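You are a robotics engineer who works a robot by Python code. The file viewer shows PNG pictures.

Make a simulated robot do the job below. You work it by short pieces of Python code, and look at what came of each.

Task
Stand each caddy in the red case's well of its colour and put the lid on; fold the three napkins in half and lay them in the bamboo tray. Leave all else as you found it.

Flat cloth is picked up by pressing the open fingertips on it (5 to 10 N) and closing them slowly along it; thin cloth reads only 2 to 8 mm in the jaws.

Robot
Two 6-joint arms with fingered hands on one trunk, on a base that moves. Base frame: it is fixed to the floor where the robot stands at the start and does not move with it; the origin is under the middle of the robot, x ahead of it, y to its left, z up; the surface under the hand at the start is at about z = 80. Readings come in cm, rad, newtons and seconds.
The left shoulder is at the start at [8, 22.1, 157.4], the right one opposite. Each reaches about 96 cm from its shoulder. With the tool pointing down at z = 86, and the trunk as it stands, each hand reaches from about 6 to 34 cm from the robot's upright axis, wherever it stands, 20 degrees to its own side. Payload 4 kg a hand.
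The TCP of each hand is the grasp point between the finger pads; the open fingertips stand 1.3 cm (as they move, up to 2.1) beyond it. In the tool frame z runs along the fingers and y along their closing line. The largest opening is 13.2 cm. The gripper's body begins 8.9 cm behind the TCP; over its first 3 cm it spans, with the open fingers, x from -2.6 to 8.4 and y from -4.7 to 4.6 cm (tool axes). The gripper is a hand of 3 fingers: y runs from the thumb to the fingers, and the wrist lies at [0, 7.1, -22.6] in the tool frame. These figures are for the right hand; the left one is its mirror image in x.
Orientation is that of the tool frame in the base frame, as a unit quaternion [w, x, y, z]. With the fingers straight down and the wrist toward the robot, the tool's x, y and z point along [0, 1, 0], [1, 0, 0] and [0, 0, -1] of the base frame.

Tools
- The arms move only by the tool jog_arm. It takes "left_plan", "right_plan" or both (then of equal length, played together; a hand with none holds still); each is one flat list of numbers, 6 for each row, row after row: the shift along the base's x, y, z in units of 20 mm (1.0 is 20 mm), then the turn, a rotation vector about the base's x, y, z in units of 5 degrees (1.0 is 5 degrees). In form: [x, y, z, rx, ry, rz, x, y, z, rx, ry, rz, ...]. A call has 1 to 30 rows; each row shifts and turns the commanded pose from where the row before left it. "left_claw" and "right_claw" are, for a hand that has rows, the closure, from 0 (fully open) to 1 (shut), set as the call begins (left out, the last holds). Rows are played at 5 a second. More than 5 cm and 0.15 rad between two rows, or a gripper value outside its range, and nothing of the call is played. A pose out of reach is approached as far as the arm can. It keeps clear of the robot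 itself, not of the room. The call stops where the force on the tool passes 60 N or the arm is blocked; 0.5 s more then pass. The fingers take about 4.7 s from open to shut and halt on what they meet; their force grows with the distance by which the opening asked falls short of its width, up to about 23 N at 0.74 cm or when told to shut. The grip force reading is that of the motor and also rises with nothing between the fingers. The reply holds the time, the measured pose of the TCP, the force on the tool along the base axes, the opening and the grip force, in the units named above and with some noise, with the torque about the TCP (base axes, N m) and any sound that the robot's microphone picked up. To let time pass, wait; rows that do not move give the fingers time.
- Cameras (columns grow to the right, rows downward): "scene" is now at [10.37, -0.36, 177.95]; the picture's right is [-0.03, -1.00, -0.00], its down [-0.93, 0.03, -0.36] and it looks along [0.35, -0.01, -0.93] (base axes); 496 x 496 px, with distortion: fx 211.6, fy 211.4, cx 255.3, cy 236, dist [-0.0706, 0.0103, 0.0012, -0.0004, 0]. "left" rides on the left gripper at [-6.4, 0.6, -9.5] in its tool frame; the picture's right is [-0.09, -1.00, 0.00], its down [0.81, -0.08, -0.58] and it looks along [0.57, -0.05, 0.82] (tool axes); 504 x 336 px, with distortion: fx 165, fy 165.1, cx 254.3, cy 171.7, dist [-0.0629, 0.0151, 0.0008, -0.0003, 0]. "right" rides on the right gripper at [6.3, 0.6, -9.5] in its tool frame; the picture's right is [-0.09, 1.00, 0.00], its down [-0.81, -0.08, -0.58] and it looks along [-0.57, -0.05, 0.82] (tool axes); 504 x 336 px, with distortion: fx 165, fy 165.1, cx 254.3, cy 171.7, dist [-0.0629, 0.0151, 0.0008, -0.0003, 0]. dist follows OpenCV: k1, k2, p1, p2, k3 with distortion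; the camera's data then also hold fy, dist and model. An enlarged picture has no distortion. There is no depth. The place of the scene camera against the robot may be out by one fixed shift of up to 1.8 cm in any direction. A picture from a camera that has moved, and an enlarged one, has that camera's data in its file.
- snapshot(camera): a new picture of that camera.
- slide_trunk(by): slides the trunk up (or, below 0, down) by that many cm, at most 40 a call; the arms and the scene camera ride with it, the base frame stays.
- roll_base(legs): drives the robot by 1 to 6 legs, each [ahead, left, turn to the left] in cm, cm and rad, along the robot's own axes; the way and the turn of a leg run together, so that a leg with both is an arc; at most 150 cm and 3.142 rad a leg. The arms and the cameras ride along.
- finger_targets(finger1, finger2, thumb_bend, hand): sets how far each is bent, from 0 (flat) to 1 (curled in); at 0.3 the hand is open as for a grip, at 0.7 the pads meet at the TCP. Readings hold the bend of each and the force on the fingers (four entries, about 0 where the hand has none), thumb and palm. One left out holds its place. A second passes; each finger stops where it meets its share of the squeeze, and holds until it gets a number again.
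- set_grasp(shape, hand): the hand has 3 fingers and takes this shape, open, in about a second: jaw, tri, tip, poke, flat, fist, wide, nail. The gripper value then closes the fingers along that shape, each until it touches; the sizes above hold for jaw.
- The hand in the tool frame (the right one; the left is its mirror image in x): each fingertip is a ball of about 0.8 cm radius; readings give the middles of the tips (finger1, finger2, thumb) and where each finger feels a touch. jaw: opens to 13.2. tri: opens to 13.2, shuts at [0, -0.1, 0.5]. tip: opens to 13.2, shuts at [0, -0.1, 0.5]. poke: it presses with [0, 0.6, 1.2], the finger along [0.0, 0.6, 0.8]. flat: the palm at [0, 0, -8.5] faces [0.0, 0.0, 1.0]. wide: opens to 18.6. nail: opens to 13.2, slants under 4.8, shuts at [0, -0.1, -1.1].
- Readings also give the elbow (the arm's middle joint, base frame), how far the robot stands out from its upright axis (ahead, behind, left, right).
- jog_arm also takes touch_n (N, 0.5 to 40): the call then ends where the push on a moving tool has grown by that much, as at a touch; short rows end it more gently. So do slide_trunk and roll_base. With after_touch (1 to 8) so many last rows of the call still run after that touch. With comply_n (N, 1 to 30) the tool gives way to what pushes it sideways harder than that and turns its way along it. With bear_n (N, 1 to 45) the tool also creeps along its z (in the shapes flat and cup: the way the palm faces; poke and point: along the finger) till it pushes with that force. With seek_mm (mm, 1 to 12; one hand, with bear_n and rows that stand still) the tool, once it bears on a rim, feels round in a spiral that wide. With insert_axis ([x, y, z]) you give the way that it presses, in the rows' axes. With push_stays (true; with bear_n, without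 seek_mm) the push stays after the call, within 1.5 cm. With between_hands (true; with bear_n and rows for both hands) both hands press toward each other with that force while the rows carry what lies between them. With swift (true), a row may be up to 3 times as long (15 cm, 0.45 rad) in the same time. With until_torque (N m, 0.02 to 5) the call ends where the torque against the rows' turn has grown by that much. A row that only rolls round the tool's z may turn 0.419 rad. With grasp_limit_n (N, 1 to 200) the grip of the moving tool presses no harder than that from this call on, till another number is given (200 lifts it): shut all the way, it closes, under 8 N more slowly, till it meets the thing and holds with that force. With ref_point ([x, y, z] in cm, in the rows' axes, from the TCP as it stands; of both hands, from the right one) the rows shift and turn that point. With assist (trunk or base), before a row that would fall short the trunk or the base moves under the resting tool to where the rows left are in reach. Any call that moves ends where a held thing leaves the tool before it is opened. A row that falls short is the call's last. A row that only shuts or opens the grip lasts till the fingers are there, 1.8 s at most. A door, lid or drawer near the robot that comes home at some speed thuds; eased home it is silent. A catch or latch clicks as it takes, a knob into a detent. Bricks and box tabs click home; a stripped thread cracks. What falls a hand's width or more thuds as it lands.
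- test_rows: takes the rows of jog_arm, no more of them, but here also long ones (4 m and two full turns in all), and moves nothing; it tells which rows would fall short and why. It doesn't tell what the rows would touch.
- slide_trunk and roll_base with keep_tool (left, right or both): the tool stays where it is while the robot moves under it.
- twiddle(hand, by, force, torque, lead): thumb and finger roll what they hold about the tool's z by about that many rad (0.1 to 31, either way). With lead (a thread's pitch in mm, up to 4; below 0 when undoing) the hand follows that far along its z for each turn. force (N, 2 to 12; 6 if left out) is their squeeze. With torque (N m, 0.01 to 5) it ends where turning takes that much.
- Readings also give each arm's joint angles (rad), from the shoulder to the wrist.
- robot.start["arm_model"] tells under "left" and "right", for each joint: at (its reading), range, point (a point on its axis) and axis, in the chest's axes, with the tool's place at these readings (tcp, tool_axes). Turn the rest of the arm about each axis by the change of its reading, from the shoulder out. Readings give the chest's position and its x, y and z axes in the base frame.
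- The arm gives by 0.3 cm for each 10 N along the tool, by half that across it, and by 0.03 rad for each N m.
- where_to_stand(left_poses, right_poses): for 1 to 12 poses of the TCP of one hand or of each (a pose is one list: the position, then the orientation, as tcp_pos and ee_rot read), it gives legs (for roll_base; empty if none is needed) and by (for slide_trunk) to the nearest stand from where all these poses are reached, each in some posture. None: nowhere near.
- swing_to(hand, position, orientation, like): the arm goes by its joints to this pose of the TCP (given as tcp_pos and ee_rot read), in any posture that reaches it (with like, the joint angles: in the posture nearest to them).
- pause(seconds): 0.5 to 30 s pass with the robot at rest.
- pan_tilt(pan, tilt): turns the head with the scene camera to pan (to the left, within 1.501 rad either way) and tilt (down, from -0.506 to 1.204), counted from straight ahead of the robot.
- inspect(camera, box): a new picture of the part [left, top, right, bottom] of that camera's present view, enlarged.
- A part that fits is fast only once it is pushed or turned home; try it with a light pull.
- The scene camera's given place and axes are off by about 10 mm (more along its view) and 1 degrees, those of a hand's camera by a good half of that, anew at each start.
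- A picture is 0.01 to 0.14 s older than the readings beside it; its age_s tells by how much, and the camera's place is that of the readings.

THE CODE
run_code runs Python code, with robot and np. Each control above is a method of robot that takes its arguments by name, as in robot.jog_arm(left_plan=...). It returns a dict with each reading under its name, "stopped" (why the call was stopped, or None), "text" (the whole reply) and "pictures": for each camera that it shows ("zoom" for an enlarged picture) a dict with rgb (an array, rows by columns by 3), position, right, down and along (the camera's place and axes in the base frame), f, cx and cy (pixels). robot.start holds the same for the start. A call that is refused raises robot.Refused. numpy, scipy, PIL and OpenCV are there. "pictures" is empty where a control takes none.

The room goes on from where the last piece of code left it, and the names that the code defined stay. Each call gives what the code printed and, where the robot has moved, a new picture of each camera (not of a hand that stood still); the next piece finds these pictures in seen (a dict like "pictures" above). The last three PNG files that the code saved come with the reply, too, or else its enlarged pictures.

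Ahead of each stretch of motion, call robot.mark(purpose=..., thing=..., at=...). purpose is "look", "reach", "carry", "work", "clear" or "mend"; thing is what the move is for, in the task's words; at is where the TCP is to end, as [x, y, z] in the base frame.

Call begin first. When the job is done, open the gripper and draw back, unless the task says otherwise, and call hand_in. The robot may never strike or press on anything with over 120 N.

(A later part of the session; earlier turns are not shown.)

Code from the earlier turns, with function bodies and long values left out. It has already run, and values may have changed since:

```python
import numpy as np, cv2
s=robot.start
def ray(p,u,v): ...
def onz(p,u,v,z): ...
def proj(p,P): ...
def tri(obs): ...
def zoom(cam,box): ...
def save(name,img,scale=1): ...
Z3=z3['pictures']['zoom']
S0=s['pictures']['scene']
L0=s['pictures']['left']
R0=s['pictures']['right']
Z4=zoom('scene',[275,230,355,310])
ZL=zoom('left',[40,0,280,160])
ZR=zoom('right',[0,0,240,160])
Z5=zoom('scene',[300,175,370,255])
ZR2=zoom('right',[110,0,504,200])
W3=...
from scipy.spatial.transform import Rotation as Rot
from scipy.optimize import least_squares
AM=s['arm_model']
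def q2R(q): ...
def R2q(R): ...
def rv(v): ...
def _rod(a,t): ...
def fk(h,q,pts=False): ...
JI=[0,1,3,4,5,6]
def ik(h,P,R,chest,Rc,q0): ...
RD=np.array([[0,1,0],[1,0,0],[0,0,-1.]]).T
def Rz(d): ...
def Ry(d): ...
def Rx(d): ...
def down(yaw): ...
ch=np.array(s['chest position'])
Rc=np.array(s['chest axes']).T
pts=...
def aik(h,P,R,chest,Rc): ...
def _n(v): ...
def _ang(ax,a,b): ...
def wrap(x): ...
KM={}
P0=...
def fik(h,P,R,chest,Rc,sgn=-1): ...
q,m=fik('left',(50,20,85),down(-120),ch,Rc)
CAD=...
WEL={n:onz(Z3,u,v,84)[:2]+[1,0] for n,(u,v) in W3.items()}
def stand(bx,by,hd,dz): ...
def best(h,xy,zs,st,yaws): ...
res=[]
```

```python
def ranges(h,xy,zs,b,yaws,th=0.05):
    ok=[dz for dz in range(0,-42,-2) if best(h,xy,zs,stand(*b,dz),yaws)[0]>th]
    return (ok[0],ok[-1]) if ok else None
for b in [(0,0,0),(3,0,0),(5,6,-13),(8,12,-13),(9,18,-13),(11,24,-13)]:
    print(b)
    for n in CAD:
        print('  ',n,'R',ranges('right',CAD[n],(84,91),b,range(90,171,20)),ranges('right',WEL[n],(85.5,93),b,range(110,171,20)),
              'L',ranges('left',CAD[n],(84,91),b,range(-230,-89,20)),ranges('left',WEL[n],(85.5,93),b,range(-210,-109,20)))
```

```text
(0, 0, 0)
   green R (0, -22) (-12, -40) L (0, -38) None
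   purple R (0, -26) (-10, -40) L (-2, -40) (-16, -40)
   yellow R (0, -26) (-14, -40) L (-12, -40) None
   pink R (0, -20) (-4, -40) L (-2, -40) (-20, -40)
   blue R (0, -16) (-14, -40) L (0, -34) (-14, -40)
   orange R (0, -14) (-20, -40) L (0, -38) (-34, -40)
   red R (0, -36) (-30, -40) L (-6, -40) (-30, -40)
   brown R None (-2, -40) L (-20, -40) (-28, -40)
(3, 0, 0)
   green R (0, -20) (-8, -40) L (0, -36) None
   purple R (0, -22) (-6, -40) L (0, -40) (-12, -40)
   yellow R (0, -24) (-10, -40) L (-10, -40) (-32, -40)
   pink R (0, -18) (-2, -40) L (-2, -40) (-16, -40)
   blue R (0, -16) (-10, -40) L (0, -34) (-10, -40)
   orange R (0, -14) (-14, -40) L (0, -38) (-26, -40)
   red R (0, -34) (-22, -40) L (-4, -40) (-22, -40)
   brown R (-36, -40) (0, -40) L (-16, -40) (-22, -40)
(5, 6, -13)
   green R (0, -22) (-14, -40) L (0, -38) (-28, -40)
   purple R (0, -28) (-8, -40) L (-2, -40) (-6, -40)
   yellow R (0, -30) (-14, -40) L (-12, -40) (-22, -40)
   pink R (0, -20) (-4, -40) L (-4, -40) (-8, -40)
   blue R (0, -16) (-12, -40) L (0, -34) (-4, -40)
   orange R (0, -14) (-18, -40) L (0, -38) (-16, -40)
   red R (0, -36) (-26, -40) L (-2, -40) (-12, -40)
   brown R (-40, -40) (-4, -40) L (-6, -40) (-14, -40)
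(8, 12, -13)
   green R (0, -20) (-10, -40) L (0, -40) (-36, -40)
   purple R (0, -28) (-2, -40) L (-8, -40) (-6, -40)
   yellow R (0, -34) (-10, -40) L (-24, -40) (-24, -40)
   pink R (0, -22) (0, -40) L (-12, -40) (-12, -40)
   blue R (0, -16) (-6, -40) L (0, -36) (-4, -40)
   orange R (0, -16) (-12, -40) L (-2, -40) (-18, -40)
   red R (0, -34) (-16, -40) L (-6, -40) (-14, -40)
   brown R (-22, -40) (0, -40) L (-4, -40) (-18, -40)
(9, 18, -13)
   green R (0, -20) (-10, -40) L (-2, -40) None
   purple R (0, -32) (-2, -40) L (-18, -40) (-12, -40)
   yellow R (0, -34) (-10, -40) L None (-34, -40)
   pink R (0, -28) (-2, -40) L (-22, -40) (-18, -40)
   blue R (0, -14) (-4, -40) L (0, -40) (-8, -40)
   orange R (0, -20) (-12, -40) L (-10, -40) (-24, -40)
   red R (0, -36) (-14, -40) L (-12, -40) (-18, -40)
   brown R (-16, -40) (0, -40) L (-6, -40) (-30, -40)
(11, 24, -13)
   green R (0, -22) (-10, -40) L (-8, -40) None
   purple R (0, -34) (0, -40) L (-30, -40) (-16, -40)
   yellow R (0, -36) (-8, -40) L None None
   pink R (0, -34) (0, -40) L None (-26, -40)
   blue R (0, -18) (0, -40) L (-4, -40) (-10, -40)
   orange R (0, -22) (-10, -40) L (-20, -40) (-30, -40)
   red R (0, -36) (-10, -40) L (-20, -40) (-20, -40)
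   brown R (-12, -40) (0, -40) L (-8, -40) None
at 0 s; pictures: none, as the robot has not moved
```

```python
ST={'r':s}
def upd(r):
    if 'right_tcp_pos' in r: ST['r']=r
    return r
def pose(h): r=ST['r']; return np.array(r[h+'_tcp_pos'],float),q2R(r[h+'_ee_rot'])
def chest(): r=ST['r']; return np.array(r['chest position'],float),np.array(r['chest axes'],float).T
def yawof(R): return np.degrees(np.arctan2(R[1,1],R[0,1]))
def path(P0,R0,wps,step=4.0,rstep=0.13,rnd=3.0,n=None,ease=True):
    """wps: list of (P,R); returns sampled poses along a corner-rounded path"""
    Ps=[np.array(P0,float)]+[np.array(w[0],float) for w in wps];Rs=[R0]
    for w in wps: Rs.append(Rs[-1] if w[1] is None else w[1])
    dP=[];dR=[]
    for i in range(len(wps)):
        v=Rot.from_matrix(Rs[i+1]@Rs[i].T).as_rotvec()
        k=max(2,int(max(np.linalg.norm(Ps[i+1]-Ps[i]),np.linalg.norm(v)*step/rstep)/0.1))
        for j in range(k): t=j/k; dP.append(Ps[i]+(Ps[i+1]-Ps[i])*t); dR.append((i,t,v))
    dP.append(Ps[-1]);dR.append((len(wps)-1,1.0,dR[-1][2]));dP=np.array(dP);N=len(dP)
    w=int(rnd/0.1)
    sm=np.array([dP[i-min(w,i,N-1-i):i+min(w,i,N-1-i)+1].mean(0) for i in range(N)])
    L=(N-1)*0.1
    if n is None: n=max(2,int(np.ceil(L/step*(1.25 if ease else 1.0))))
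    t=np.linspace(0,1,n+1)[1:]
    if ease:
        a=0.2;vm=1/(1-a)
        t=np.where(t<a,vm*t*t/(2*a),np.where(t>1-a,1-vm*(1-t)**2/(2*a),vm*(t-a/2)))
    out=[]
    for x in t*(N-1):
        i=min(int(x),N-2);f=x-i;P=sm[i]*(1-f)+sm[i+1]*f
        k,tt,v=dR[int(round(x))];out.append((P,rv(v*tt)@Rs[k]))
    return out
def rows(P0,R0,poses):
    o=[];P,R=P0,R0
    for Q,S in poses:
        o+=list((Q-P)/2.0)+list(np.degrees(Rot.from_matrix(S@R.T).as_rotvec())/5.0);P,R=Q,S
    return [round(float(x),4) for x in o]
def chk(h,poses,st=None):
    st=st or chest();qs=[fik(h,P,R,*st) for P,R in poses]
    m=[q[1] for q in qs];j=max([np.abs(a[0]-b[0]).max() for a,b in zip(qs,qs[1:]) if a[0] is not None and b[0] is not None] or [0])
    return 'min margin %.2f at %d/%d, end %.2f, max joint step %.2f'%(min(m),int(np.argmin(m)),len(m),m[-1],j),qs[-1][0]
def show(r,hs=('left','right')):
    print('t',r['clock'],'stopped:',r['stopped'])
    for h in hs:
        R=q2R(r[h+'_ee_rot'])
        print(' ',h,np.array(r[h+'_tcp_pos']),'yaw %.1f tilt %.1f'%(yawof(R),np.degrees(np.arccos(min(1,-R[2,2])))),'F',r[h+'_wrist_force'],'M',r[h+'_moment'],'w',r[h+'_width'],'g',r[h+'_grasp_force'],'ff',r[h+'_finger forces'])
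def plan(left=None,right=None,hold=0,**kw):
    pl={}
    for h,w in (('left',left),('right',right)):
        if w is not None: pl[h]=path(*pose(h),w,**kw)
    n=max(len(v) for v in pl.values())
    for h,w in (('left',left),('right',right)):
        if w is not None:
            pl[h]=path(*pose(h),w,**{**kw,'n':n}); pl[h]+= [pl[h][-1]]*hold
    return pl
def test(pl):
    for h in pl: print(h,len(pl[h]),*chk(h,pl[h]))
    r=robot.test_rows(**{h+'_plan':rows(*pose(h),pl[h]) for h in pl});print(r['text'])
def run(pl,quiet=False,**kw):
    r=upd(robot.jog_arm(**{h+'_plan':rows(*pose(h),pl[h]) for h in pl},**kw))
    if not quiet: show(r,list(pl))
    return r
B=(6.2,13,-13.2);DZ=-14
st=stand(*B,DZ)
for n in CAD:
    if n=='brown': continue
    print(n,[ (y,round(min(fik('right',(*CAD[n],z),down(y),*st)[1] for z in (84.2,90)),2),round(min(fik('right',(*WEL[n],z),down(y),*st)[1] for z in (85.3,92)),2)) for y in (92,107,122,137,152)])
def pre(P,yaw): return (np.r_[(Rz(-B[2])@(np.array(P,float)-[B[0],B[1],0]))[:2],P[2]-DZ],down(yaw-B[2]))
tR=pre((32,-24,98),122);tL=pre((68,24,102),-135)
print(tR[0],tL[0])
pl=plan(left=[tL],right=[tR]);test(pl)
Z6=zoom('scene',[200,270,360,330])
```

```text
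green [(92, np.float64(0.29), np.float64(-0.31)), (107, np.float64(0.27), np.float64(-0.15)), (122, np.float64(0.24), np.float64(-0.01)), (137, np.float64(0.22), np.float64(0.11)), (152, np.float64(0.09), np.float64(0.18))]
purple [(92, np.float64(0.45), np.float64(-0.02)), (107, np.float64(0.41), np.float64(0.15)), (122, np.float64(0.33), np.float64(0.3)), (137, np.float64(-0.01), np.float64(0.44)), (152, np.float64(0.08), np.float64(0.52))]
yellow [(92, np.float64(0.53), np.float64(-0.44)), (107, np.float64(0.34), np.float64(-0.27)), (122, np.float64(0.02), np.float64(-0.13)), (137, np.float64(0.03), np.float64(0.01)), (152, np.float64(0.35), np.float64(0.1))]
pink [(92, np.float64(0.32), np.float64(0.19)), (107, np.float64(0.3), np.float64(0.35)), (122, np.float64(-0.05), np.float64(0.5)), (137, np.float64(0.14), np.float64(0.62)), (152, np.float64(0.31), np.float64(0.38))]
blue [(92, np.float64(0.16), np.float64(-0.28)), (107, np.float64(0.14), np.float64(-0.12)), (122, np.float64(0.12), np.float64(0.05)), (137, np.float64(0.11), np.float64(0.2)), (152, np.float64(0.11), np.float64(0.32))]
orange [(92, np.float64(0.15), np.float64(-0.62)), (107, np.float64(0.14), np.float64(-0.45)), (122, np.float64(-0.1), np.float64(-0.3)), (137, np.float64(0.14), np.float64(-0.16)), (152, np.float64(0.15), np.float64(-0.06))]
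red [(92, np.float64(0.31), np.float64(-0.86)), (107, np.float64(0.46), np.float64(-0.7)), (122, np.float64(0.61), np.float64(-0.54)), (137, np.float64(0.42), np.float64(-0.39)), (152, np.float64(0.12), np.float64(-0.27))]
[ 33.57 -30.13 112.  ] [ 57.66  24.82 116.  ]
left 23 min margin -0.22 at 8/23, end 0.26, max joint step 0.16 [-0.07  0.32  0.    1.83 -0.62 -1.74 -2.29]
right 23 min margin -0.08 at 4/23, end 0.09, max joint step 0.14 [ 0.15 -0.4   0.    2.47 -0.39 -1.49 -2.59]
left hand would fall short: row 3, 4, 5, 6, 7, 8, 9, 10, 11, 12, 13, 14, 15, 16, 17, 18, 19, 20, 21, 23 (row 3: joint 5 at its end (1 is at the shoulder); short by 0.4 cm and 0.017 rad; another posture of the arm reaches the last pose; with assist the robot looks for a place from which the rows are in reach)
right hand would fall short: row 2, 3, 4, 5, 6, 7, 8, 9, 10, 11, 12, 13, 14, 15, 16, 17, 18 (row 2: joint 5 at its end (1 is at the shoulder); short by 0.7 cm and 0.035 rad; another posture of the arm reaches the last pose; with assist the robot looks for a place from which the rows are in reach)
left fingertips at the last pose, as now bent (base frame): [[52.4, 19.3, 115.8], [54.4, 18.0, 115.8], [61.2, 31.3, 115.8]]
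right fingertips at the last pose, as now bent (base frame): [[27.3, -25.7, 111.6], [29.0, -24.0, 111.6], [38.7, -35.3, 111.7]]
at 0 s; pictures: scene, 012_zoom.png
```

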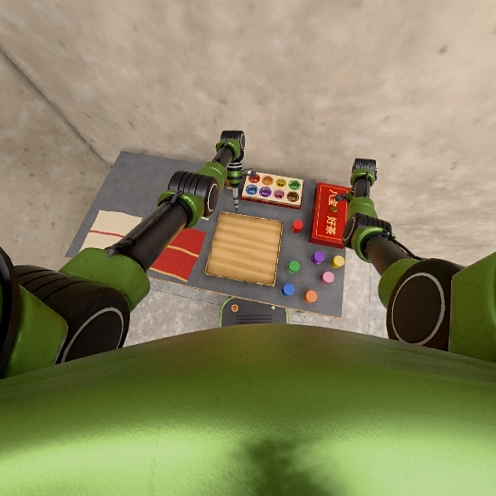

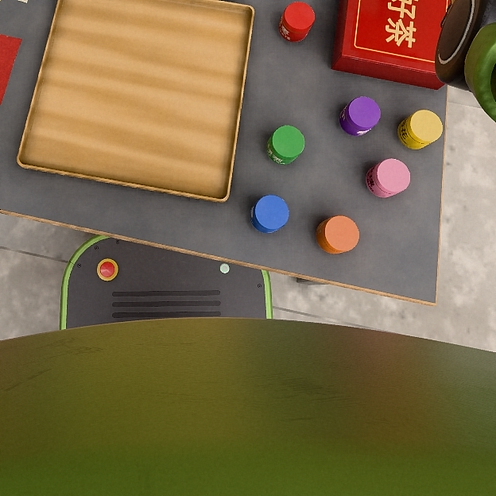

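```python
TH=-13.2
U=Rz(TH)@[1,0,0];V=Rz(TH)@[0,1,0]
def uv(P): return np.array([np.dot(P[:2],U[:2]),np.dot(P[:2],V[:2])])
def xy(u,v,z=None):
    p=(U*u+V*v)[:2]; return p if z is None else np.r_[p,z]
for u_,v_ in [(4,13),(4,16),(4,19),(5,13),(5,16)]:
    b=(*xy(u_,v_),TH)
    for dz in (-14,-16,-24):
        st=stand(*b,dz)
        ns=('blue','orange','green','yellow') if dz>-20 else ('red','brown')
        o=[f"{n} {best('right',CAD[n],(84.2,89),st,range(85,151,10))[0]:.2f}/{best('right',WEL[n],(85.3,91),st,range(120,161,10))[0]:.2f}" for n in ns]
        if dz<-20: o.append('L '+str(best('left',CAD['brown'],(84.2,91),st,range(-200,-110,10)))+str(best('left',WEL['brown'],(85.3,93),st,range(-220,-110,10))))
        print(u_,v_,dz,o)
print(onz(Z6,170,319,80),onz(Z6,305,280,0),onz(Z6,305,280,40), onz(Z6,62,300,30),onz(Z6,271,300,30),onz(Z6,110,236,30))
```

```text
4 13 -14 ['blue 0.18/0.40', 'orange 0.17/0.04', 'green 0.31/0.25', 'yellow 0.53/0.19']
4 13 -16 ['blue 0.12/0.50', 'orange 0.11/0.14', 'green 0.26/0.32', 'yellow 0.48/0.25']
4 13 -24 ['red 0.38/0.25', 'brown -0.17/0.52', 'L (np.float64(0.5446073983638096), -160)(np.float64(0.22065376868374686), -210)']
4 16 -14 ['blue 0.18/0.47', 'orange 0.19/0.12', 'green 0.30/0.27', 'yellow 0.57/0.20']
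4 16 -16 ['blue 0.12/0.55', 'orange 0.13/0.21', 'green 0.25/0.32', 'yellow 0.52/0.30']
4 16 -24 ['red 0.41/0.36', 'brown 0.00/0.52', 'L (np.float64(0.5636220606837536), -160)(np.float64(0.0794543802263803), -210)']
4 19 -14 ['blue 0.17/0.55', 'orange 0.22/0.18', 'green 0.32/0.23', 'yellow 0.62/0.24']
4 19 -16 ['blue 0.11/0.59', 'orange 0.17/0.26', 'green 0.27/0.33', 'yellow 0.57/0.34']
4 19 -24 ['red 0.41/0.39', 'brown 0.16/0.49', 'L (np.float64(0.5542889878330566), -160)(np.float64(-0.07232986264723976), -220)']
5 13 -14 ['blue 0.17/0.47', 'orange 0.16/0.12', 'green 0.29/0.33', 'yellow 0.51/0.26']
5 13 -16 ['blue 0.11/0.51', 'orange 0.11/0.22', 'green 0.24/0.38', 'yellow 0.46/0.33']
5 13 -24 ['red 0.38/0.33', 'brown -0.10/0.50', 'L (np.float64(0.5387918314578521), -160)(np.float64(0.27414649293640847), -200)']
5 16 -14 ['blue 0.17/0.52', 'orange 0.19/0.20', 'green 0.30/0.31', 'yellow 0.55/0.28']
5 16 -16 ['blue 0.11/0.63', 'orange 0.13/0.30', 'green 0.25/0.41', 'yellow 0.50/0.38']
5 16 -24 ['red 0.41/0.38', 'brown 0.08/0.51', 'L (np.float64(0.5450690393797253), -160)(np.float64(0.15257189152911083), -210)']
[ 6.91 -0.21 80.  ] [ 12.52 -35.72   0.  ] [ 12.03 -27.77  40.  ] [ 9.58 23.05 30.  ] [  8.31 -22.01  30.  ] [22.59 12.77 30.  ]
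at 0 s; pictures: none, as the robot has not moved
```

```python
B=(*xy(4,14),TH);DZ=-16
st=stand(*B,DZ)
for z in (90,92,94,96): print(z,fik('right',(21.5,-15.2,z),down(107),*st))
def jpath(h,P,R,n,sgn=-1):
    c=chest();q0=np.array(ST['r'][h+'_joint angles']);q1,m=fik(h,P,R,*c,sgn)
    P0,R0=pose(h);T,RR=fk(h,q0);e=P0-(c[0]+c[1]@T);eR=Rot.from_matrix(R0@(c[1]@RR).T).as_rotvec()
    out=[]
    for t in np.linspace(0,1,n+1)[1:]:
        a=0.2;vm=1/(1-a);t=vm*t*t/(2*a) if t<a else (1-vm*(1-t)**2/(2*a) if t>1-a else vm*(t-a/2))
        T,RR=fk(h,q0+(q1-q0)*t);out.append((c[0]+c[1]@T+e*(1-t),rv(eR*(1-t))@c[1]@RR))
    return out
tR=pre((22,-15.3,92),107);tL=pre((68,24,100),-150)
pl={'right':jpath('right',*tR,26),'left':jpath('left',*tL,26)}
for h in pl:
    print(h);print(np.array([np.r_[P,yawof(R),np.degrees(np.arccos(-R[2,2]))] for P,R in pl[h][::3]]))
    a=np.array(rows(*pose(h),pl[h])).reshape(-1,6);print(np.linalg.norm(a[:,:3],axis=1).max()*2,np.radians(np.linalg.norm(a[:,3:],axis=1).max()*5))
test(pl)
```

```text
90 (array([-0.46, -0.82,  0.  ,  2.49, -0.7 , -1.6 , -1.69]), np.float64(0.07879804987006578))
92 (array([-0.46, -0.81,  0.  ,  2.54, -0.7 , -1.65, -1.73]), np.float64(0.021049349733972544))
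94 (array([-0.46, -0.81,  0.  ,  2.6 , -0.7 , -1.7 , -1.77]), np.float64(-0.03555557746317417))
96 (array([-0.46, -0.8 ,  0.  ,  2.66, -0.71, -1.75, -1.81]), np.float64(-0.09100050741652099))
right
code11:16: RuntimeWarning: invalid value encountered in arccos
  print(h);print(np.array([np.r_[P,yawof(R),np.degrees(np.arccos(-R[2,2]))] for P,R in pl[h][::3]]))
[[ 53.94 -41.16  94.18   0.53    nan]
 [ 53.19 -38.1   92.78   8.61   2.33]
 [ 50.39 -32.39  91.01  24.94   5.85]
 [ 45.85 -27.38  90.66  42.48   8.13]
 [ 40.19 -23.8   91.87  60.28   8.91]
 [ 34.03 -21.88  94.65  78.04   8.16]
 [ 28.05 -21.65  98.98  95.49   5.89]
 [ 23.1  -22.81 104.49 111.69   2.37]
 [ 21.03 -23.79 107.77 119.67    nan]]
2.6212923377601363 0.10295226297796163
left
[[  62.16    7.3    99.33   -0.71    0.15]
 [  64.12    6.93   99.64   -8.91    7.75]
 [  66.76    6.64  101.17  -26.14   19.67]
 [  67.65    7.22  103.51  -47.22   27.6 ]
 [  66.84    8.99  106.04  -71.46   30.15]
 [  64.78   12.09  108.52  -95.05   27.15]
 [  61.92   16.51  111.1  -114.51   19.06]
 [  58.67   21.77  114.05 -129.55    7.46]
 [  56.84   24.69  115.86 -136.36    0.28]]
2.395371077724702 0.1330220053276374
right 26 min margin 0.01 at 0/26, end 0.03, max joint step 0.09 [-0.43 -0.79  0.    2.54 -0.7  -1.65 -1.75]
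left 26 min margin -0.02 at 0/26, end 0.37, max joint step 0.13 [-0.05  0.26  0.    1.92 -0.48 -1.64 -2.51]
every row is in reach
left fingertips at the last pose, as now bent (base frame): [[50.2, 20.8, 115.7], [51.8, 19.1, 115.7], [61.9, 30.2, 115.7]]
right fingertips at the last pose, as now bent (base frame): [[16.0, -17.9, 107.6], [18.0, -16.7, 107.6], [24.5, -30.2, 107.7]]
at 0 s; pictures: scene
```

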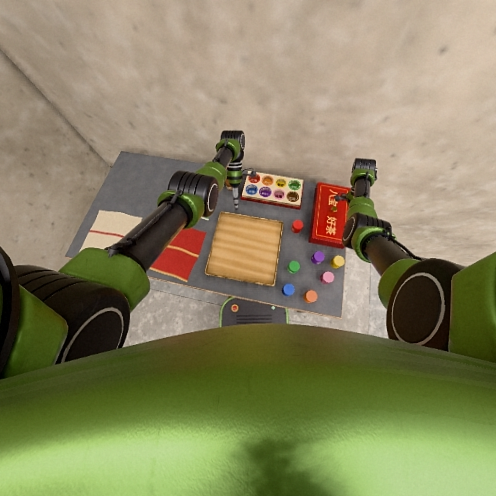

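```python
def jpath(h,P,R,n,sgn=-1,bump=None):
    c=chest();q0=np.array(ST['r'][h+'_joint angles']);q1,m=fik(h,P,R,*c,sgn)
    P0,R0=pose(h);T,RR=fk(h,q0);e=P0-(c[0]+c[1]@T);eR=Rot.from_matrix(R0@(c[1]@RR).T).as_rotvec()
    out=[]
    for t in np.linspace(0,1,n+1)[1:]:
        a=0.2;vm=1/(1-a);t=vm*t*t/(2*a) if t<a else (1-vm*(1-t)**2/(2*a) if t>1-a else vm*(t-a/2))
        q=q0+(q1-q0)*t
        if bump is not None: q=q+np.array(bump)*4*t*(1-t)
        T,RR=fk(h,q);out.append((c[0]+c[1]@T+e*(1-t),rv(eR*(1-t))@c[1]@RR))
    return out
def pp(pl,k=3):
    for h in pl:
        print(h);print(np.array([np.r_[P,yawof(R),np.degrees(np.arccos(min(1,-R[2,2])))] for P,R in pl[h][::k]]))
tR=pre((22,-15.3,91),107)
pl={'right':jpath('right',*tR,24,bump=[0,0,0,0.28,0,0,0]),'left':jpath('left',*tL,24,bump=[0,0,0,0,0,0,0])}
pp({'right':pl['right']});print(chk('right',pl['right']))
t=robot.test_rows(**{h+'_plan':rows(*pose(h),pl[h]) for h in pl});print(t['text'])
zmin=min(P[2] for P,R in pl['right'])
if 'every row' in t['text'] and zmin>94:
    robot.mark(purpose='reach',thing='blue caddy',at=list(tR[0]))
    r=run(pl,right_claw=0.42,left_claw=0.42)
    print(r['text']);A1=r['pictures'];rA1=r
```

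```text
right
[[ 54.12 -41.2   94.32   0.62   0.23]
 [ 55.63 -38.31  95.04  10.26   7.19]
 [ 55.15 -32.25  97.22  29.59  16.5 ]
 [ 50.91 -26.52  99.77  50.07  21.39]
 [ 44.14 -22.43 102.12  69.64  21.74]
 [ 36.08 -20.62 104.09  87.69  17.81]
 [ 27.76 -21.29 105.71 104.96   9.87]
 [ 21.97 -23.33 106.79 117.71   1.72]]
('min margin 0.01 at 0/24, end 0.06, max joint step 0.13', array([-0.43, -0.79,  0.  ,  2.51, -0.7 , -1.62, -1.73]))
every row is in reach
left fingertips at the last pose, as now bent (base frame): [[50.2, 20.8, 115.7], [51.9, 19.1, 115.7], [61.9, 30.2, 115.7]]
right fingertips at the last pose, as now bent (base frame): [[16.0, -18.0, 106.6], [18.1, -16.8, 106.6], [24.5, -30.2, 106.7]]
t 6.2 stopped: None
  right [ 20.75 -23.79 107.15] yaw 120.1 tilt 0.3 F [0.0, 0.0, 0.0] M [0.01, -0.01, 0.0] w 7.7 g 0.0 ff [0.0, 0.0, 0.0, 0.0, 0.1, 0.1]
  left [ 56.41  25.   116.16] yaw -136.5 tilt 0.1 F [0.6, -1.1, -0.3] M [0.18, 0.07, 0.04] w 7.78 g 0.1 ff [0.0, 0.1, 0.0, 0.1, 0.1, 0.0]
clock: 6.2
left_tcp_pos: [56.41, 25.0, 116.16]
left_ee_rot: [0.0, 0.919, -0.395, -0.001]
left_wrist_force: [0.6, -1.1, -0.3]
left_moment: [0.18, 0.07, 0.04]
left_width: 7.78
left_grasp_force: 0.1
left_shape: jaw
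left_bend: [0.47, 0.47, 0.46]
left_finger forces: [0.0, 0.1, 0.0, 0.1, 0.1, 0.0]
left_fingertips: [[-1.22, 4.55, 0.64], [1.23, 4.64, 0.55], [0.06, -4.7, 0.53]]
left_joint angles: [-0.044, 0.257, 0.0, 1.934, -0.482, -1.653, -2.512]
left_elbow: [21.2, 21.5, 122.1]
right_tcp_pos: [20.75, -23.79, 107.15]
right_ee_rot: [-0.002, -0.26, 0.966, 0.001]
right_wrist_force: [0.0, 0.0, 0.0]
right_moment: [0.01, -0.01, 0.0]
right_width: 7.7
right_grasp_force: 0.0
right_shape: jaw
right_bend: [0.47, 0.47, 0.47]
right_finger forces: [0.0, 0.0, 0.0, 0.0, 0.1, 0.1]
right_fingertips: [[1.28, 4.55, 0.52], [-1.25, 4.58, 0.45], [-0.02, -4.64, 0.4]]
right_joint angles: [-0.449, -0.798, 0.0, 2.517, -0.695, -1.639, -1.726]
right_elbow: [-13.8, -32.6, 128.5]
left joints allow a turn about the tool's z of: [0.524, -0.698]
right joints allow a turn about the tool's z of: [0.524, -0.698]
trunk travel left (down, up): [-82.6, 1.4]
robot x, y, heading: [-0.15, -0.03, 0.0]
stands out: [63.0, 29.0, 32.0, 40.0]
chest position: [0.17, -0.04, 157.36]
chest axes: [[1.0, 0.0, -0.0011], [0.0, 1.0, 0.0003], [0.0011, -0.0003, 1.0]]
head pan, tilt: [-0.028, 1.204]
at 6 s; pictures: scene, right, left
```

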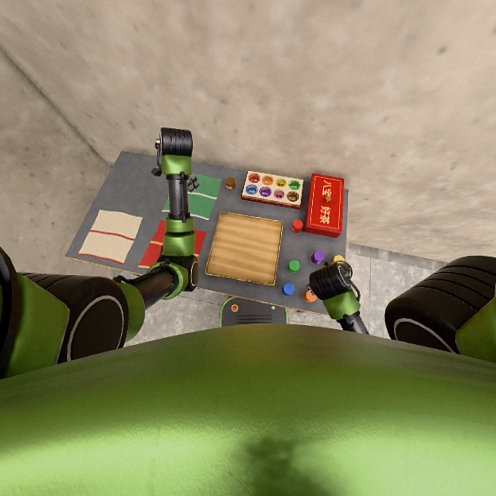

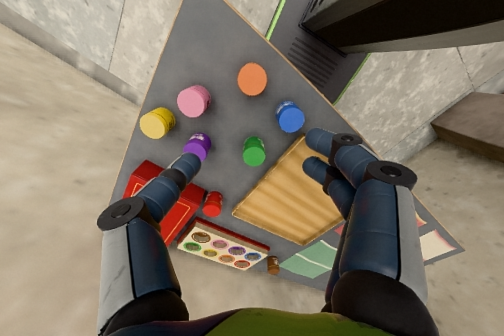

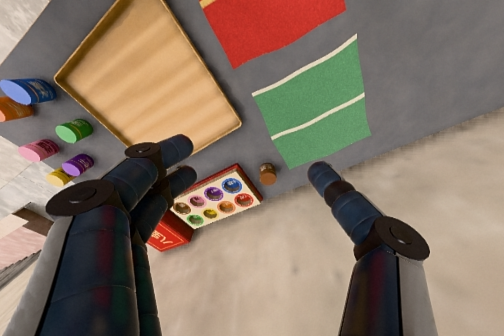

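```python
G={}
G['s1_case']=zoom('scene',[222,150,310,225])
G['s1_lid']=zoom('scene',[280,165,360,245])
G['s1_cad']=zoom('scene',[275,230,355,310])
G['s1_tray']=zoom('scene',[195,200,295,300])
G['s1_nap']=zoom('scene',[60,150,230,290])
G['s1_cream']=zoom('scene',[65,190,155,280])
G['r1_cad']=zoom('right',[130,50,320,177])
G['r1_case']=zoom('right',[160,190,300,283])
G['l1_case']=zoom('left',[160,150,290,237])
G['l1_cad']=zoom('left',[0,70,160,190])
save('a.png',np.hstack([G['s1_case']['rgb'][:420],G['s1_lid']['rgb'][:420]]))
save('b.png',np.vstack([np.hstack([G['r1_cad']['rgb'][:330],G['r1_case']['rgb'][:330]]),np.hstack([G['l1_case']['rgb'][:330],G['l1_cad']['rgb'][:330,:504] if G['l1_cad']['rgb'].shape[1]==504 else np.pad(G['l1_cad']['rgb'][:330],((0,0),(0,504-G['l1_cad']['rgb'].shape[1]),(0,0)))])]))
save('c.png',G['s1_nap']['rgb'],1.6)
print({k:v['rgb'].shape for k,v in G.items()})
```

```text
{'s1_case': (496, 496, 3), 's1_lid': (496, 496, 3), 's1_cad': (496, 496, 3), 's1_tray': (496, 496, 3), 's1_nap': (496, 496, 3), 's1_cream': (496, 496, 3), 'r1_cad': (332, 504, 3), 'r1_case': (332, 504, 3), 'l1_case': (332, 504, 3), 'l1_cad': (332, 504, 3)}
at 6 s; pictures: a.png, b.png, c.png
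```

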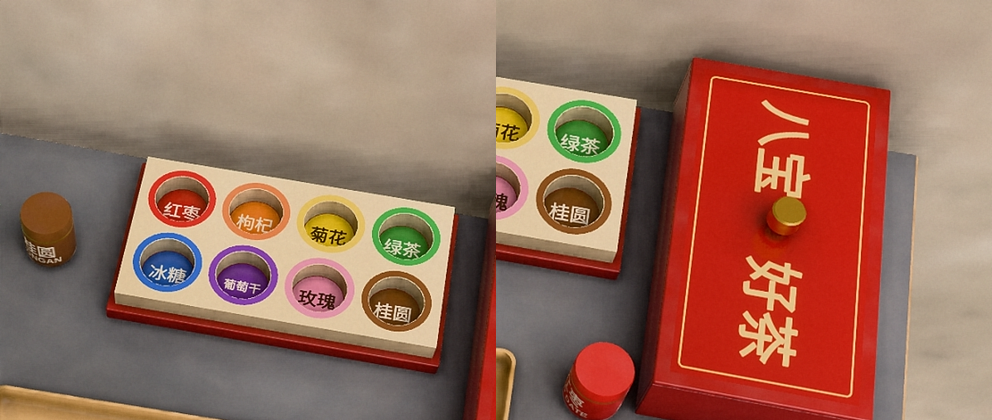

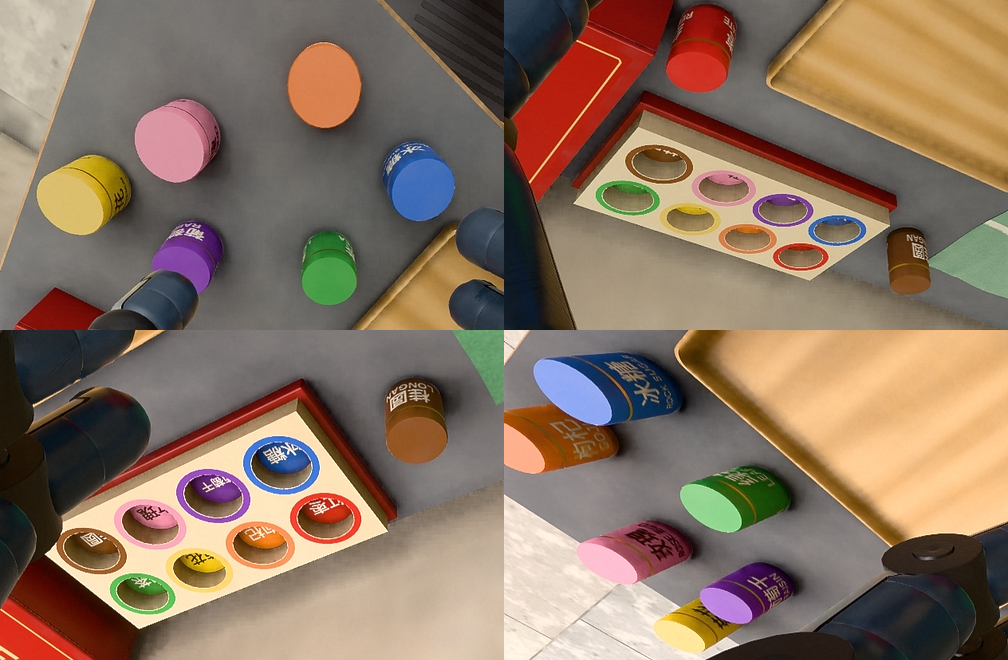

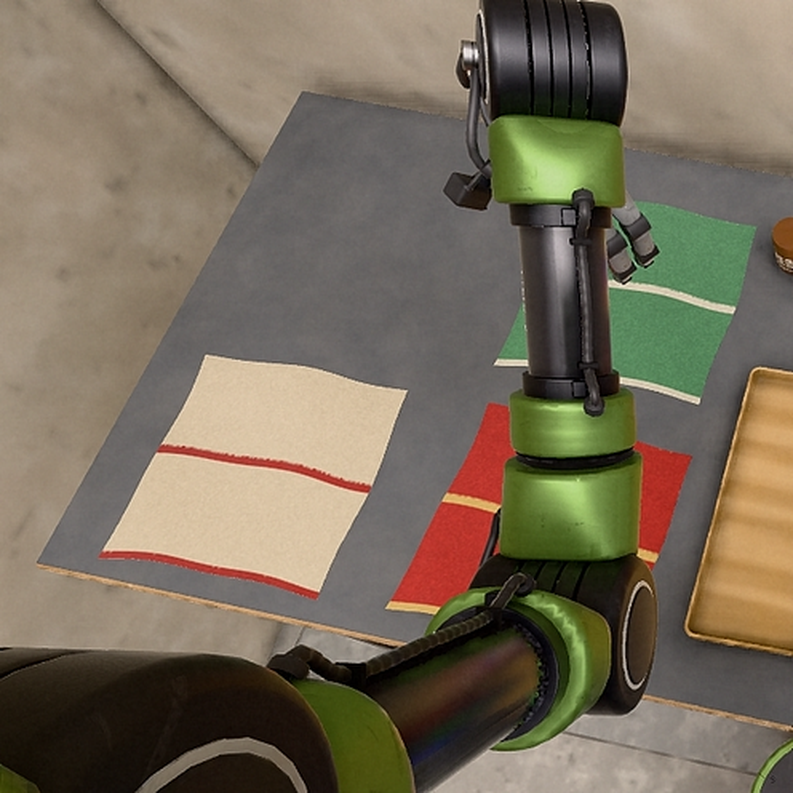

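```python
from scipy.ndimage import map_coordinates, gaussian_filter
G.update(s0_cad=Z4,s0_case=Z3,l0_case=ZL,r0_cad=ZR,r0_lid=ZR2,l0=L0,r0=R0,s0_lid=Z5)
CN={'s':'scene','l':'left','r':'right'}
COL=['red','orange','yellow','green','blue','purple','pink','brown']
X={}
for c in 'slr': X['cam'+c]=np.zeros(6)
for n in COL: X['c_'+n]=np.array(CAD[n],float)
X['cz']=np.array([85.5]);X['cr']=np.array([2.35]);X['case']=np.array([73.5,-11.2,-13.2,84.0]);X['grid']=np.array([7.2,7.2,3.1,2.55]);X['csz']=np.array([15,7.9])
X['lid']=np.array([57.3,-39,-13.2,87.0]);X['lsz']=np.array([15.7,8.5]);X['knob']=np.array([90.,1.4])
X['tz']=np.array([80.])
OFF={}   # view prefix -> name of a base offset
def fix(p,c,X=None,key=None):
    X=X or globals()['X'];e=X['cam'+c]
    A=np.array([p['right'],p['down'],p['along']],float).T
    u,_,vt=np.linalg.svd(A);A=u@vt
    B_=A@rv(np.radians(e[3:]));q=dict(p);pos=np.array(p['position'])+A@e[:3]
    if key is not None and key in X:
        o=X[key];Rr=Rz(o[2]);pos=Rr@pos+[o[0],o[1],0];B_=Rr@B_
    q['position']=pos;q['right'],q['down'],q['along']=B_.T;return q
def casept(X,a,b,dz=0):
    c=X['case'];return np.array([c[0],c[1],c[3]+dz])+Rz(c[2])@[a,b,0]
def lidpt(X,a,b,dz=0):
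    c=X['lid'];return np.array([c[0],c[1],c[3]+dz])+Rz(c[2])@[a,b,0]
def feat(X,n):
    t,k=n.split('_')
    if t=='c': return np.r_[X[n],X['cz']],X['cr'][0]
    if t in('w','i'):
        i=COL.index(k);return casept(X,X['grid'][0]*(0.5-i//4),X['grid'][1]*(1.5-i%4)),X['grid'][2 if t=='w' else 3]
    if t=='k': return casept(X,X['csz'][1]*(1 if k[0]=='F' else -1),X['csz'][0]*(1 if k[1]=='L' else -1)),0
    if t=='l':
        if k=='knob': return np.r_[X['lid'][:2],X['knob'][0]],X['knob'][1]
        return lidpt(X,X['lsz'][0]*(1 if k[0]=='F' else -1),X['lsz'][1]*(1 if k[1]=='L' else -1)),0
    return X[n],0
PT=[]
def add(v,**k):
    for n,p in k.items(): PT.append((v,n,np.array(p,float)))
add('r1_cad',c_orange=(324,85),c_pink=(171,146),c_yellow=(70,200),c_blue=(421,186),c_green=(329,278))
add('r1_case',c_red=(193,72),w_brown=(155,163),w_pink=(219,187),w_purple=(279,210),w_blue=(336,230),w_green=(124,197),w_yellow=(186,218),w_orange=(244,238),w_red=(297,258),c_brown=(406,284),k_NR=(137,124),k_FR=(69,204),k_FL=(307,279),k_NL=(386,223))
add('l1_case',w_blue=(281,134),w_purple=(213,165),w_pink=(151,193),w_brown=(92,219),w_red=(326,187),w_orange=(260,214),w_yellow=(199,239),w_green=(142,263),c_brown=(416,110),k_NL=(296,68),k_FL=(388,202),k_FR=(136,298))
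add('l1_cad',c_blue=(69,60),c_green=(207,180),c_pink=(106,237),c_purple=(219,276),c_yellow=(177,304))
add('s1_case',w_red=(182,198),w_orange=(256,211),w_yellow=(331,224),w_green=(405,236),w_blue=(167,261),w_purple=(243,274),w_pink=(320,287),w_brown=(396,301),c_brown=(46,214),k_FL=(147,157),k_FR=(455,207),k_NR=(434,348),k_NL=(115,293))
add('s1_lid',c_red=(107,369),l_knob=(293,211),l_FL=(196,57),l_FR=(393,91))
add('s0_lid',l_NL=(100,390),l_FL=(141,49))
add('s0_cad',c_green=(117,221),c_purple=(268,163),c_yellow=(392,190),c_pink=(327,288),c_blue=(84,361),c_orange=(224,402))
add('l0_case',k_NL=(334,199),k_FL=(62,114))
add('r0_cad',c_yellow=(160,257))
add('r0',l_knob=(299,111),l_NR=(149,163),l_FR=(380,184),l_FL=(503,25))
ED=[]
def view(v,X): return fix(G[v],v[0],X,OFF.get(v.split('_')[0]))
def rays_(p,uvs):
    fx=p['f'];fy=p.get('fy',fx);uvs=np.array(uvs,float).reshape(-1,2)
    if p.get('dist') is not None:
        K=np.array([[fx,0,p['cx']],[0,fy,p['cy']],[0,0,1.]]);n=cv2.undistortPointsIter(uvs[:,None],K,np.array(p['dist'],float),None,None,(3,50,1e-8))[:,0]
    else: n=(uvs-[p['cx'],p['cy']])/[fx,fy]
    return np.c_[n,np.ones(len(n))]
def solve(free=None,verbose=True):
    keys=free or list(X);x0=np.concatenate([X[k] for k in keys]);X0={k:v.copy() for k,v in X.items()}
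    def unp(x):
        Y=dict(X0);i=0
        for k in keys: Y[k]=x[i:i+len(X0[k])];i+=len(X0[k])
        return Y
    def f(x):
        Y=unp(x);vs={};res=[]
        def vw(v):
            if v not in vs: vs[v]=view(v,Y)
            return vs[v]
        done={(e[0],e[1]) for e in ED}
        for v,n,p in PT:
            if (v,n) in done: continue
            c=vw(v);P,rad=feat(Y,n);dist=np.linalg.norm(P-c['position'])
            sg=np.hypot(1.5 if rad==0 else 3,0.08*c['f']/dist)
            res+=list((proj(c,P)[0]-p)/sg)
        for v,n,nr in ED:
            c=vw(v);P,rad=feat(Y,n);d=nr@np.array([c['right'],c['down'],c['along']]);Q=c['position']+d*((P[2]-c['position'][2])/d[:,2])[:,None]
            e=np.linalg.norm(Q[:,:2]-P[:2],axis=1)-rad;dist=np.linalg.norm(P-c['position']);sn=abs(P[2]-c['position'][2])/dist
            sg=np.hypot(0.06,0.0012*dist/sn);res+=list(e/sg*np.sqrt(4/len(e)))
        res+=list(Y['cams']/[1.5,1.5,1.5,1,1,1])+list(Y['caml']/[.4,.4,.4,.6,.6,.6])+list(Y['camr']/[.4,.4,.4,.6,.6,.6])
        for k in keys:
            if k.startswith('off'): res+=list(Y[k]/[.5,.5,.3])
        res+=list((x-x0)*0.01)
        return np.array(res)
    r=least_squares(f,x0,loss='soft_l1',max_nfev=25);X.update(unp(r.x))
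    C=np.linalg.inv(r.jac.T@r.jac);sd=np.sqrt(np.diag(C));i=0
    if verbose:
        print('cost',r.cost,len(r.fun))
        for k in keys: print(' ',k,X[k],'+-',sd[i:i+len(X[k])]);i+=len(X[k])
solve([k for k in X if k!='tz'])
for v,n,p in PT:
    e=proj(view(v,X),feat(X,n)[0])[0]-p
    if np.linalg.norm(e)>3: print(v,n,e)
```

```text
cost 116.10722321099271 208
  cams [-0.55 -0.09 -3.55 -0.23 -0.05  0.59] +- [0.96 1.04 0.66 0.52 0.48 0.24]
  caml [ 0.37 -0.29  0.62 -0.22 -0.31  1.3 ] +- [0.26 0.37 0.51 0.27 0.37 0.28]
  camr [ 1.02  0.01 -1.41  0.56  0.42  1.48] +- [0.33 0.32 0.47 0.24 0.36 0.26]
  c_red [ 50.81 -21.96] +- [0.36 0.22]
  c_orange [ 16.03 -24.5 ] +- [0.19 0.24]
  c_yellow [ 31.5  -39.58] +- [0.2  0.21]
  c_green [ 29.8  -18.11] +- [0.19 0.22]
  c_blue [ 19.34 -14.54] +- [0.17 0.23]
  c_purple [ 33.79 -30.38] +- [0.23 0.28]
  c_pink [ 24.26 -33.42] +- [0.2  0.21]
  c_brown [77.77 11.96] +- [0.36 0.24]
  cz [85.] +- [0.59]
  cr [2.35] +- [100.]
  case [ 74.11 -11.38 -13.36  83.07] +- [0.21 0.14 0.26 0.62]
  grid [7.47 7.52 3.1  2.55] +- [  0.17   0.07 100.   100.  ]
  csz [15.63  8.22] +- [0.07 0.09]
  lid [ 59.72 -39.12  -9.72  85.72] +- [0.23 0.19 0.32 0.64]
  lsz [18.26  8.33] +- [0.22 0.13]
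  knob [89.02  1.4 ] +- [  1.27 100.  ]
r1_cad c_yellow [5.25 1.35]
r1_case c_red [ 0.62 -3.68]
l1_case k_NL [-0.27 10.19]
s1_lid l_knob [18.25 29.74]
s1_lid l_FL [11.   15.37]
s0_lid l_FL [-25.89 -38.8 ]
s0_cad c_pink [ 0.64 -3.27]
r0_cad c_yellow [-1.59 26.17]
r0 l_knob [0.07 3.06]
r0 l_FR [ 19.23 -10.95]
at 6 s; pictures: none, as the robot has not moved
```

```python
def circ(P,r,n=72):
    t=np.linspace(0,2*np.pi,n,endpoint=False);return np.array(P)+np.c_[np.cos(t),np.sin(t),0*t]*r
def overlay(v,sc=1.5):
    c=view(v,X);im=cv2.resize(np.ascontiguousarray(c['rgb']),None,fx=sc,fy=sc,interpolation=cv2.INTER_CUBIC)
    def pl(P,col=(0,255,255)):
        if ((P-c['position'])@c['along']).min()<1: return
        cv2.polylines(im,[np.round(((proj(c,P)+.5)*sc-.5)*8).astype(np.int32)],True,col,1,cv2.LINE_AA,3)
    for n in COL:
        for t in 'cw': pl(circ(*feat(X,t+'_'+n)))
    pl(circ(*feat(X,'l_knob')))
    for t in 'kl':
        cs=[feat(X,t+'_'+k)[0] for k in ('NL','FL','FR','NR','NL')]
        pl(np.vstack([np.linspace(a,b,10) for a,b in zip(cs,cs[1:])]))
    return im
def grid(ims,nc=2):
    H=max(i.shape[0] for i in ims);W=max(i.shape[1] for i in ims);ims=[np.pad(i,((0,H-i.shape[0]),(0,W-i.shape[1]),(0,0))) for i in ims]
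    while len(ims)%nc: ims.append(ims[0]*0)
    return np.vstack([np.hstack(ims[i:i+nc]) for i in range(0,len(ims),nc)])
print(onz(G['s1_lid'],197,57,86),onz(Z5,141,49,86),onz(G['s1_lid'],293,211,89),onz(Z5,240,212,89))
print(onz(R0,81,122,85),onz(ZR,160,257,85),onz(Z4,392,190,85))
save('a.png',grid([overlay(v,1.2) for v in ('s1_lid','s0_lid')]))
save('b.png',grid([overlay(v,1.2) for v in ('r0','r0_cad','r1_cad','l1_case')]))
```

```text
[ 80.24 -32.54  86.  ] [ 74.56 -34.92  86.  ] [ 62.72 -37.35  89.  ] [ 57.12 -39.51  89.  ]
[ 33.08 -38.94  85.  ] [ 32.17 -39.13  85.  ] [ 32.48 -39.08  85.  ]
at 6 s; pictures: a.png, b.png
```

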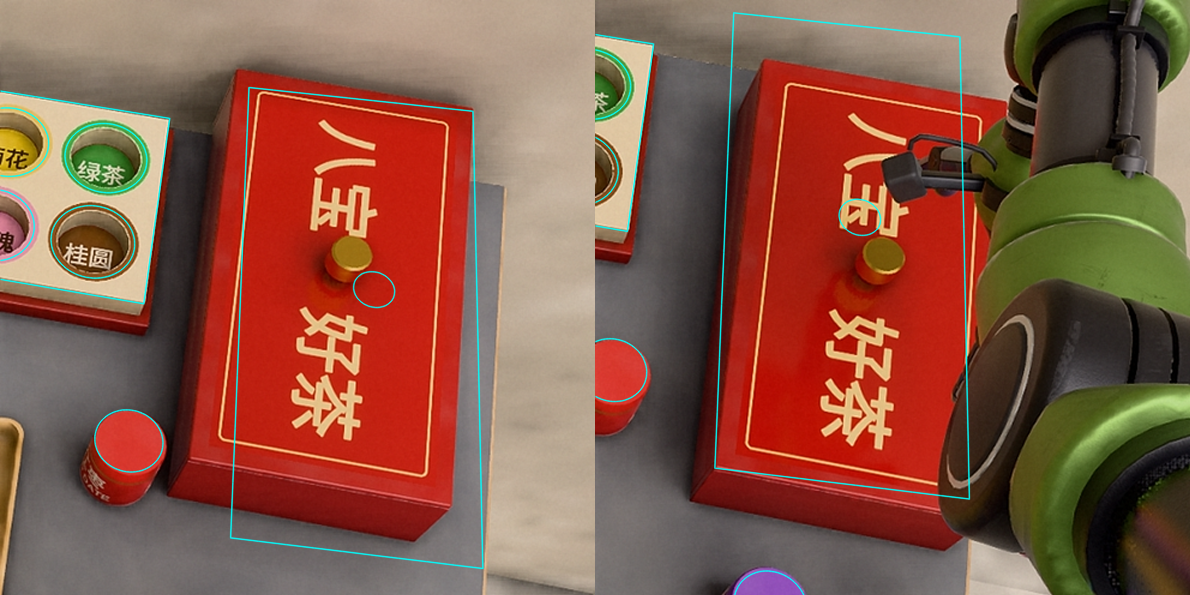

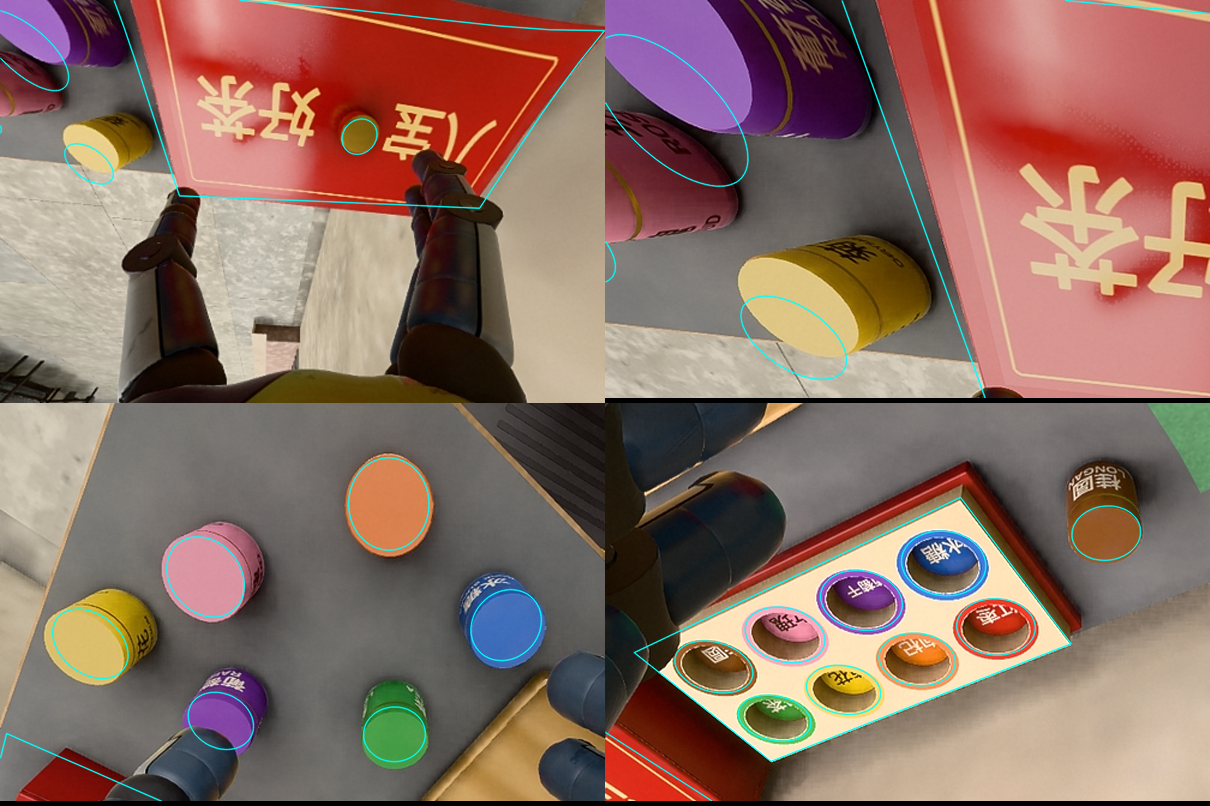

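```python
X['lid0']=np.array([57.3,-39,-13.2]);X['lid']=np.array([62.7,-37.3,-13.2,87.0]);X['lsz']=np.array([16.,8.5])
_feat=feat
def feat(X,n):
    if n.startswith('o_'):
        Y=dict(X);Y['lid']=np.r_[X['lid0'],X['lid'][3]];return _feat(Y,'l_'+n[2:])
    return _feat(X,n)
PT[:]=[(v,('o_'+n[2:] if n.startswith('l_') and v[1]=='0' else n),p) for v,n,p in PT if not (v=='r0' and n!='l_knob') and not (v=='l1_case' and n=='k_NL')]
add('r0',o_FR=(403,183))
add('l1_case',k_NL=(296,78))
add('s1_lid',l_NL=(156,383),l_NR=(378,420))
solve([k for k in X if k!='tz'])
for v,n,p in PT:
    e=proj(view(v,X),feat(X,n)[0])[0]-p
    if np.linalg.norm(e)>3: print(v,n,e)
def ortho(c,u0,u1,v0,v1,z,res=0.1):
    us=np.arange(u1,u0,-res);vs=np.arange(v1,v0,-res);uu,vv=np.meshgrid(us,vs,indexing='ij')
    P=uu[...,None]*U+vv[...,None]*V;P[...,2]=z;q=proj(c,P.reshape(-1,3)).reshape(*uu.shape,2).astype(np.float32)
    dep=((P-c['position'])@c['along']);q[dep<0.35*np.linalg.norm(P-c['position'],axis=-1)]=-10
    return cv2.remap(np.ascontiguousarray(c['rgb']),q[...,0],q[...,1],cv2.INTER_CUBIC)
a=ortho(fix(S0,'s'),10,92,-42,105,80,0.16);b=ortho(fix(A1['scene'],'s'),10,92,-42,105,80,0.16)
save('a.png',np.vstack([a,b]))
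save('b.png',grid([overlay(v,1.2) for v in ('r0','s1_cad','r1_cad','l1_case')]))
```

```text
cost 22.763482427230976 211
  cams [ 0.26  0.36 -2.03  0.49 -0.32 -1.29] +- [0.85 1.02 0.54 0.53 0.44 0.28]
  caml [-0.02 -0.05  0.46 -0.18  0.48 -0.14] +- [0.22 0.27 0.41 0.24 0.33 0.26]
  camr [-0.13  0.5  -0.03 -0.27  0.82 -0.01] +- [0.27 0.3  0.32 0.26 0.32 0.3 ]
  c_red [ 51.8  -21.73] +- [0.27 0.21]
  c_orange [ 17.95 -25.16] +- [0.22 0.23]
  c_yellow [ 33.33 -39.55] +- [0.21 0.13]
  c_green [ 31.13 -18.6 ] +- [0.19 0.22]
  c_blue [ 20.79 -15.44] +- [0.19 0.26]
  c_purple [ 35.48 -30.46] +- [0.26 0.28]
  c_pink [ 26.11 -33.56] +- [0.22 0.22]
  c_brown [77.5  12.41] +- [0.33 0.22]
  cz [85.96] +- [0.44]
  cr [2.35] +- [100.]
  case [ 74.78 -10.71 -11.58  83.82] +- [0.21 0.13 0.3  0.46]
  grid [7.42 7.42 3.1  2.55] +- [  0.17   0.07 100.   100.  ]
  csz [15.38  8.12] +- [0.08 0.09]
  lid [ 63.18 -36.49 -11.44  88.67] +- [0.83 0.61 0.39 1.6 ]
  lsz [15.87  8.54] +- [0.29 0.17]
  knob [91.57  1.4 ] +- [  1.71 100.  ]
  lid0 [ 57.65 -38.8  -11.59] +- [0.69 0.65 0.72]
l1_case k_FR [3.21 0.12]
l1_cad c_blue [0.44 3.15]
l1_cad c_pink [-0.69 -3.29]
r0 o_knob [ 1.74 -3.77]
r0 o_FR [-8.29  3.81]
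Traceback (most recent call last):
  File "code16", line 21, in <module>
    a=ortho(fix(S0,'s'),10,92,-42,105,80,0.16);b=ortho(fix(A1['scene'],'s'),10,92,-42,105,80,0.16)
                                                           ~~^^^^^^^^^
KeyError: 'scene'
at 6 s; pictures: none, as the robot has not moved
```

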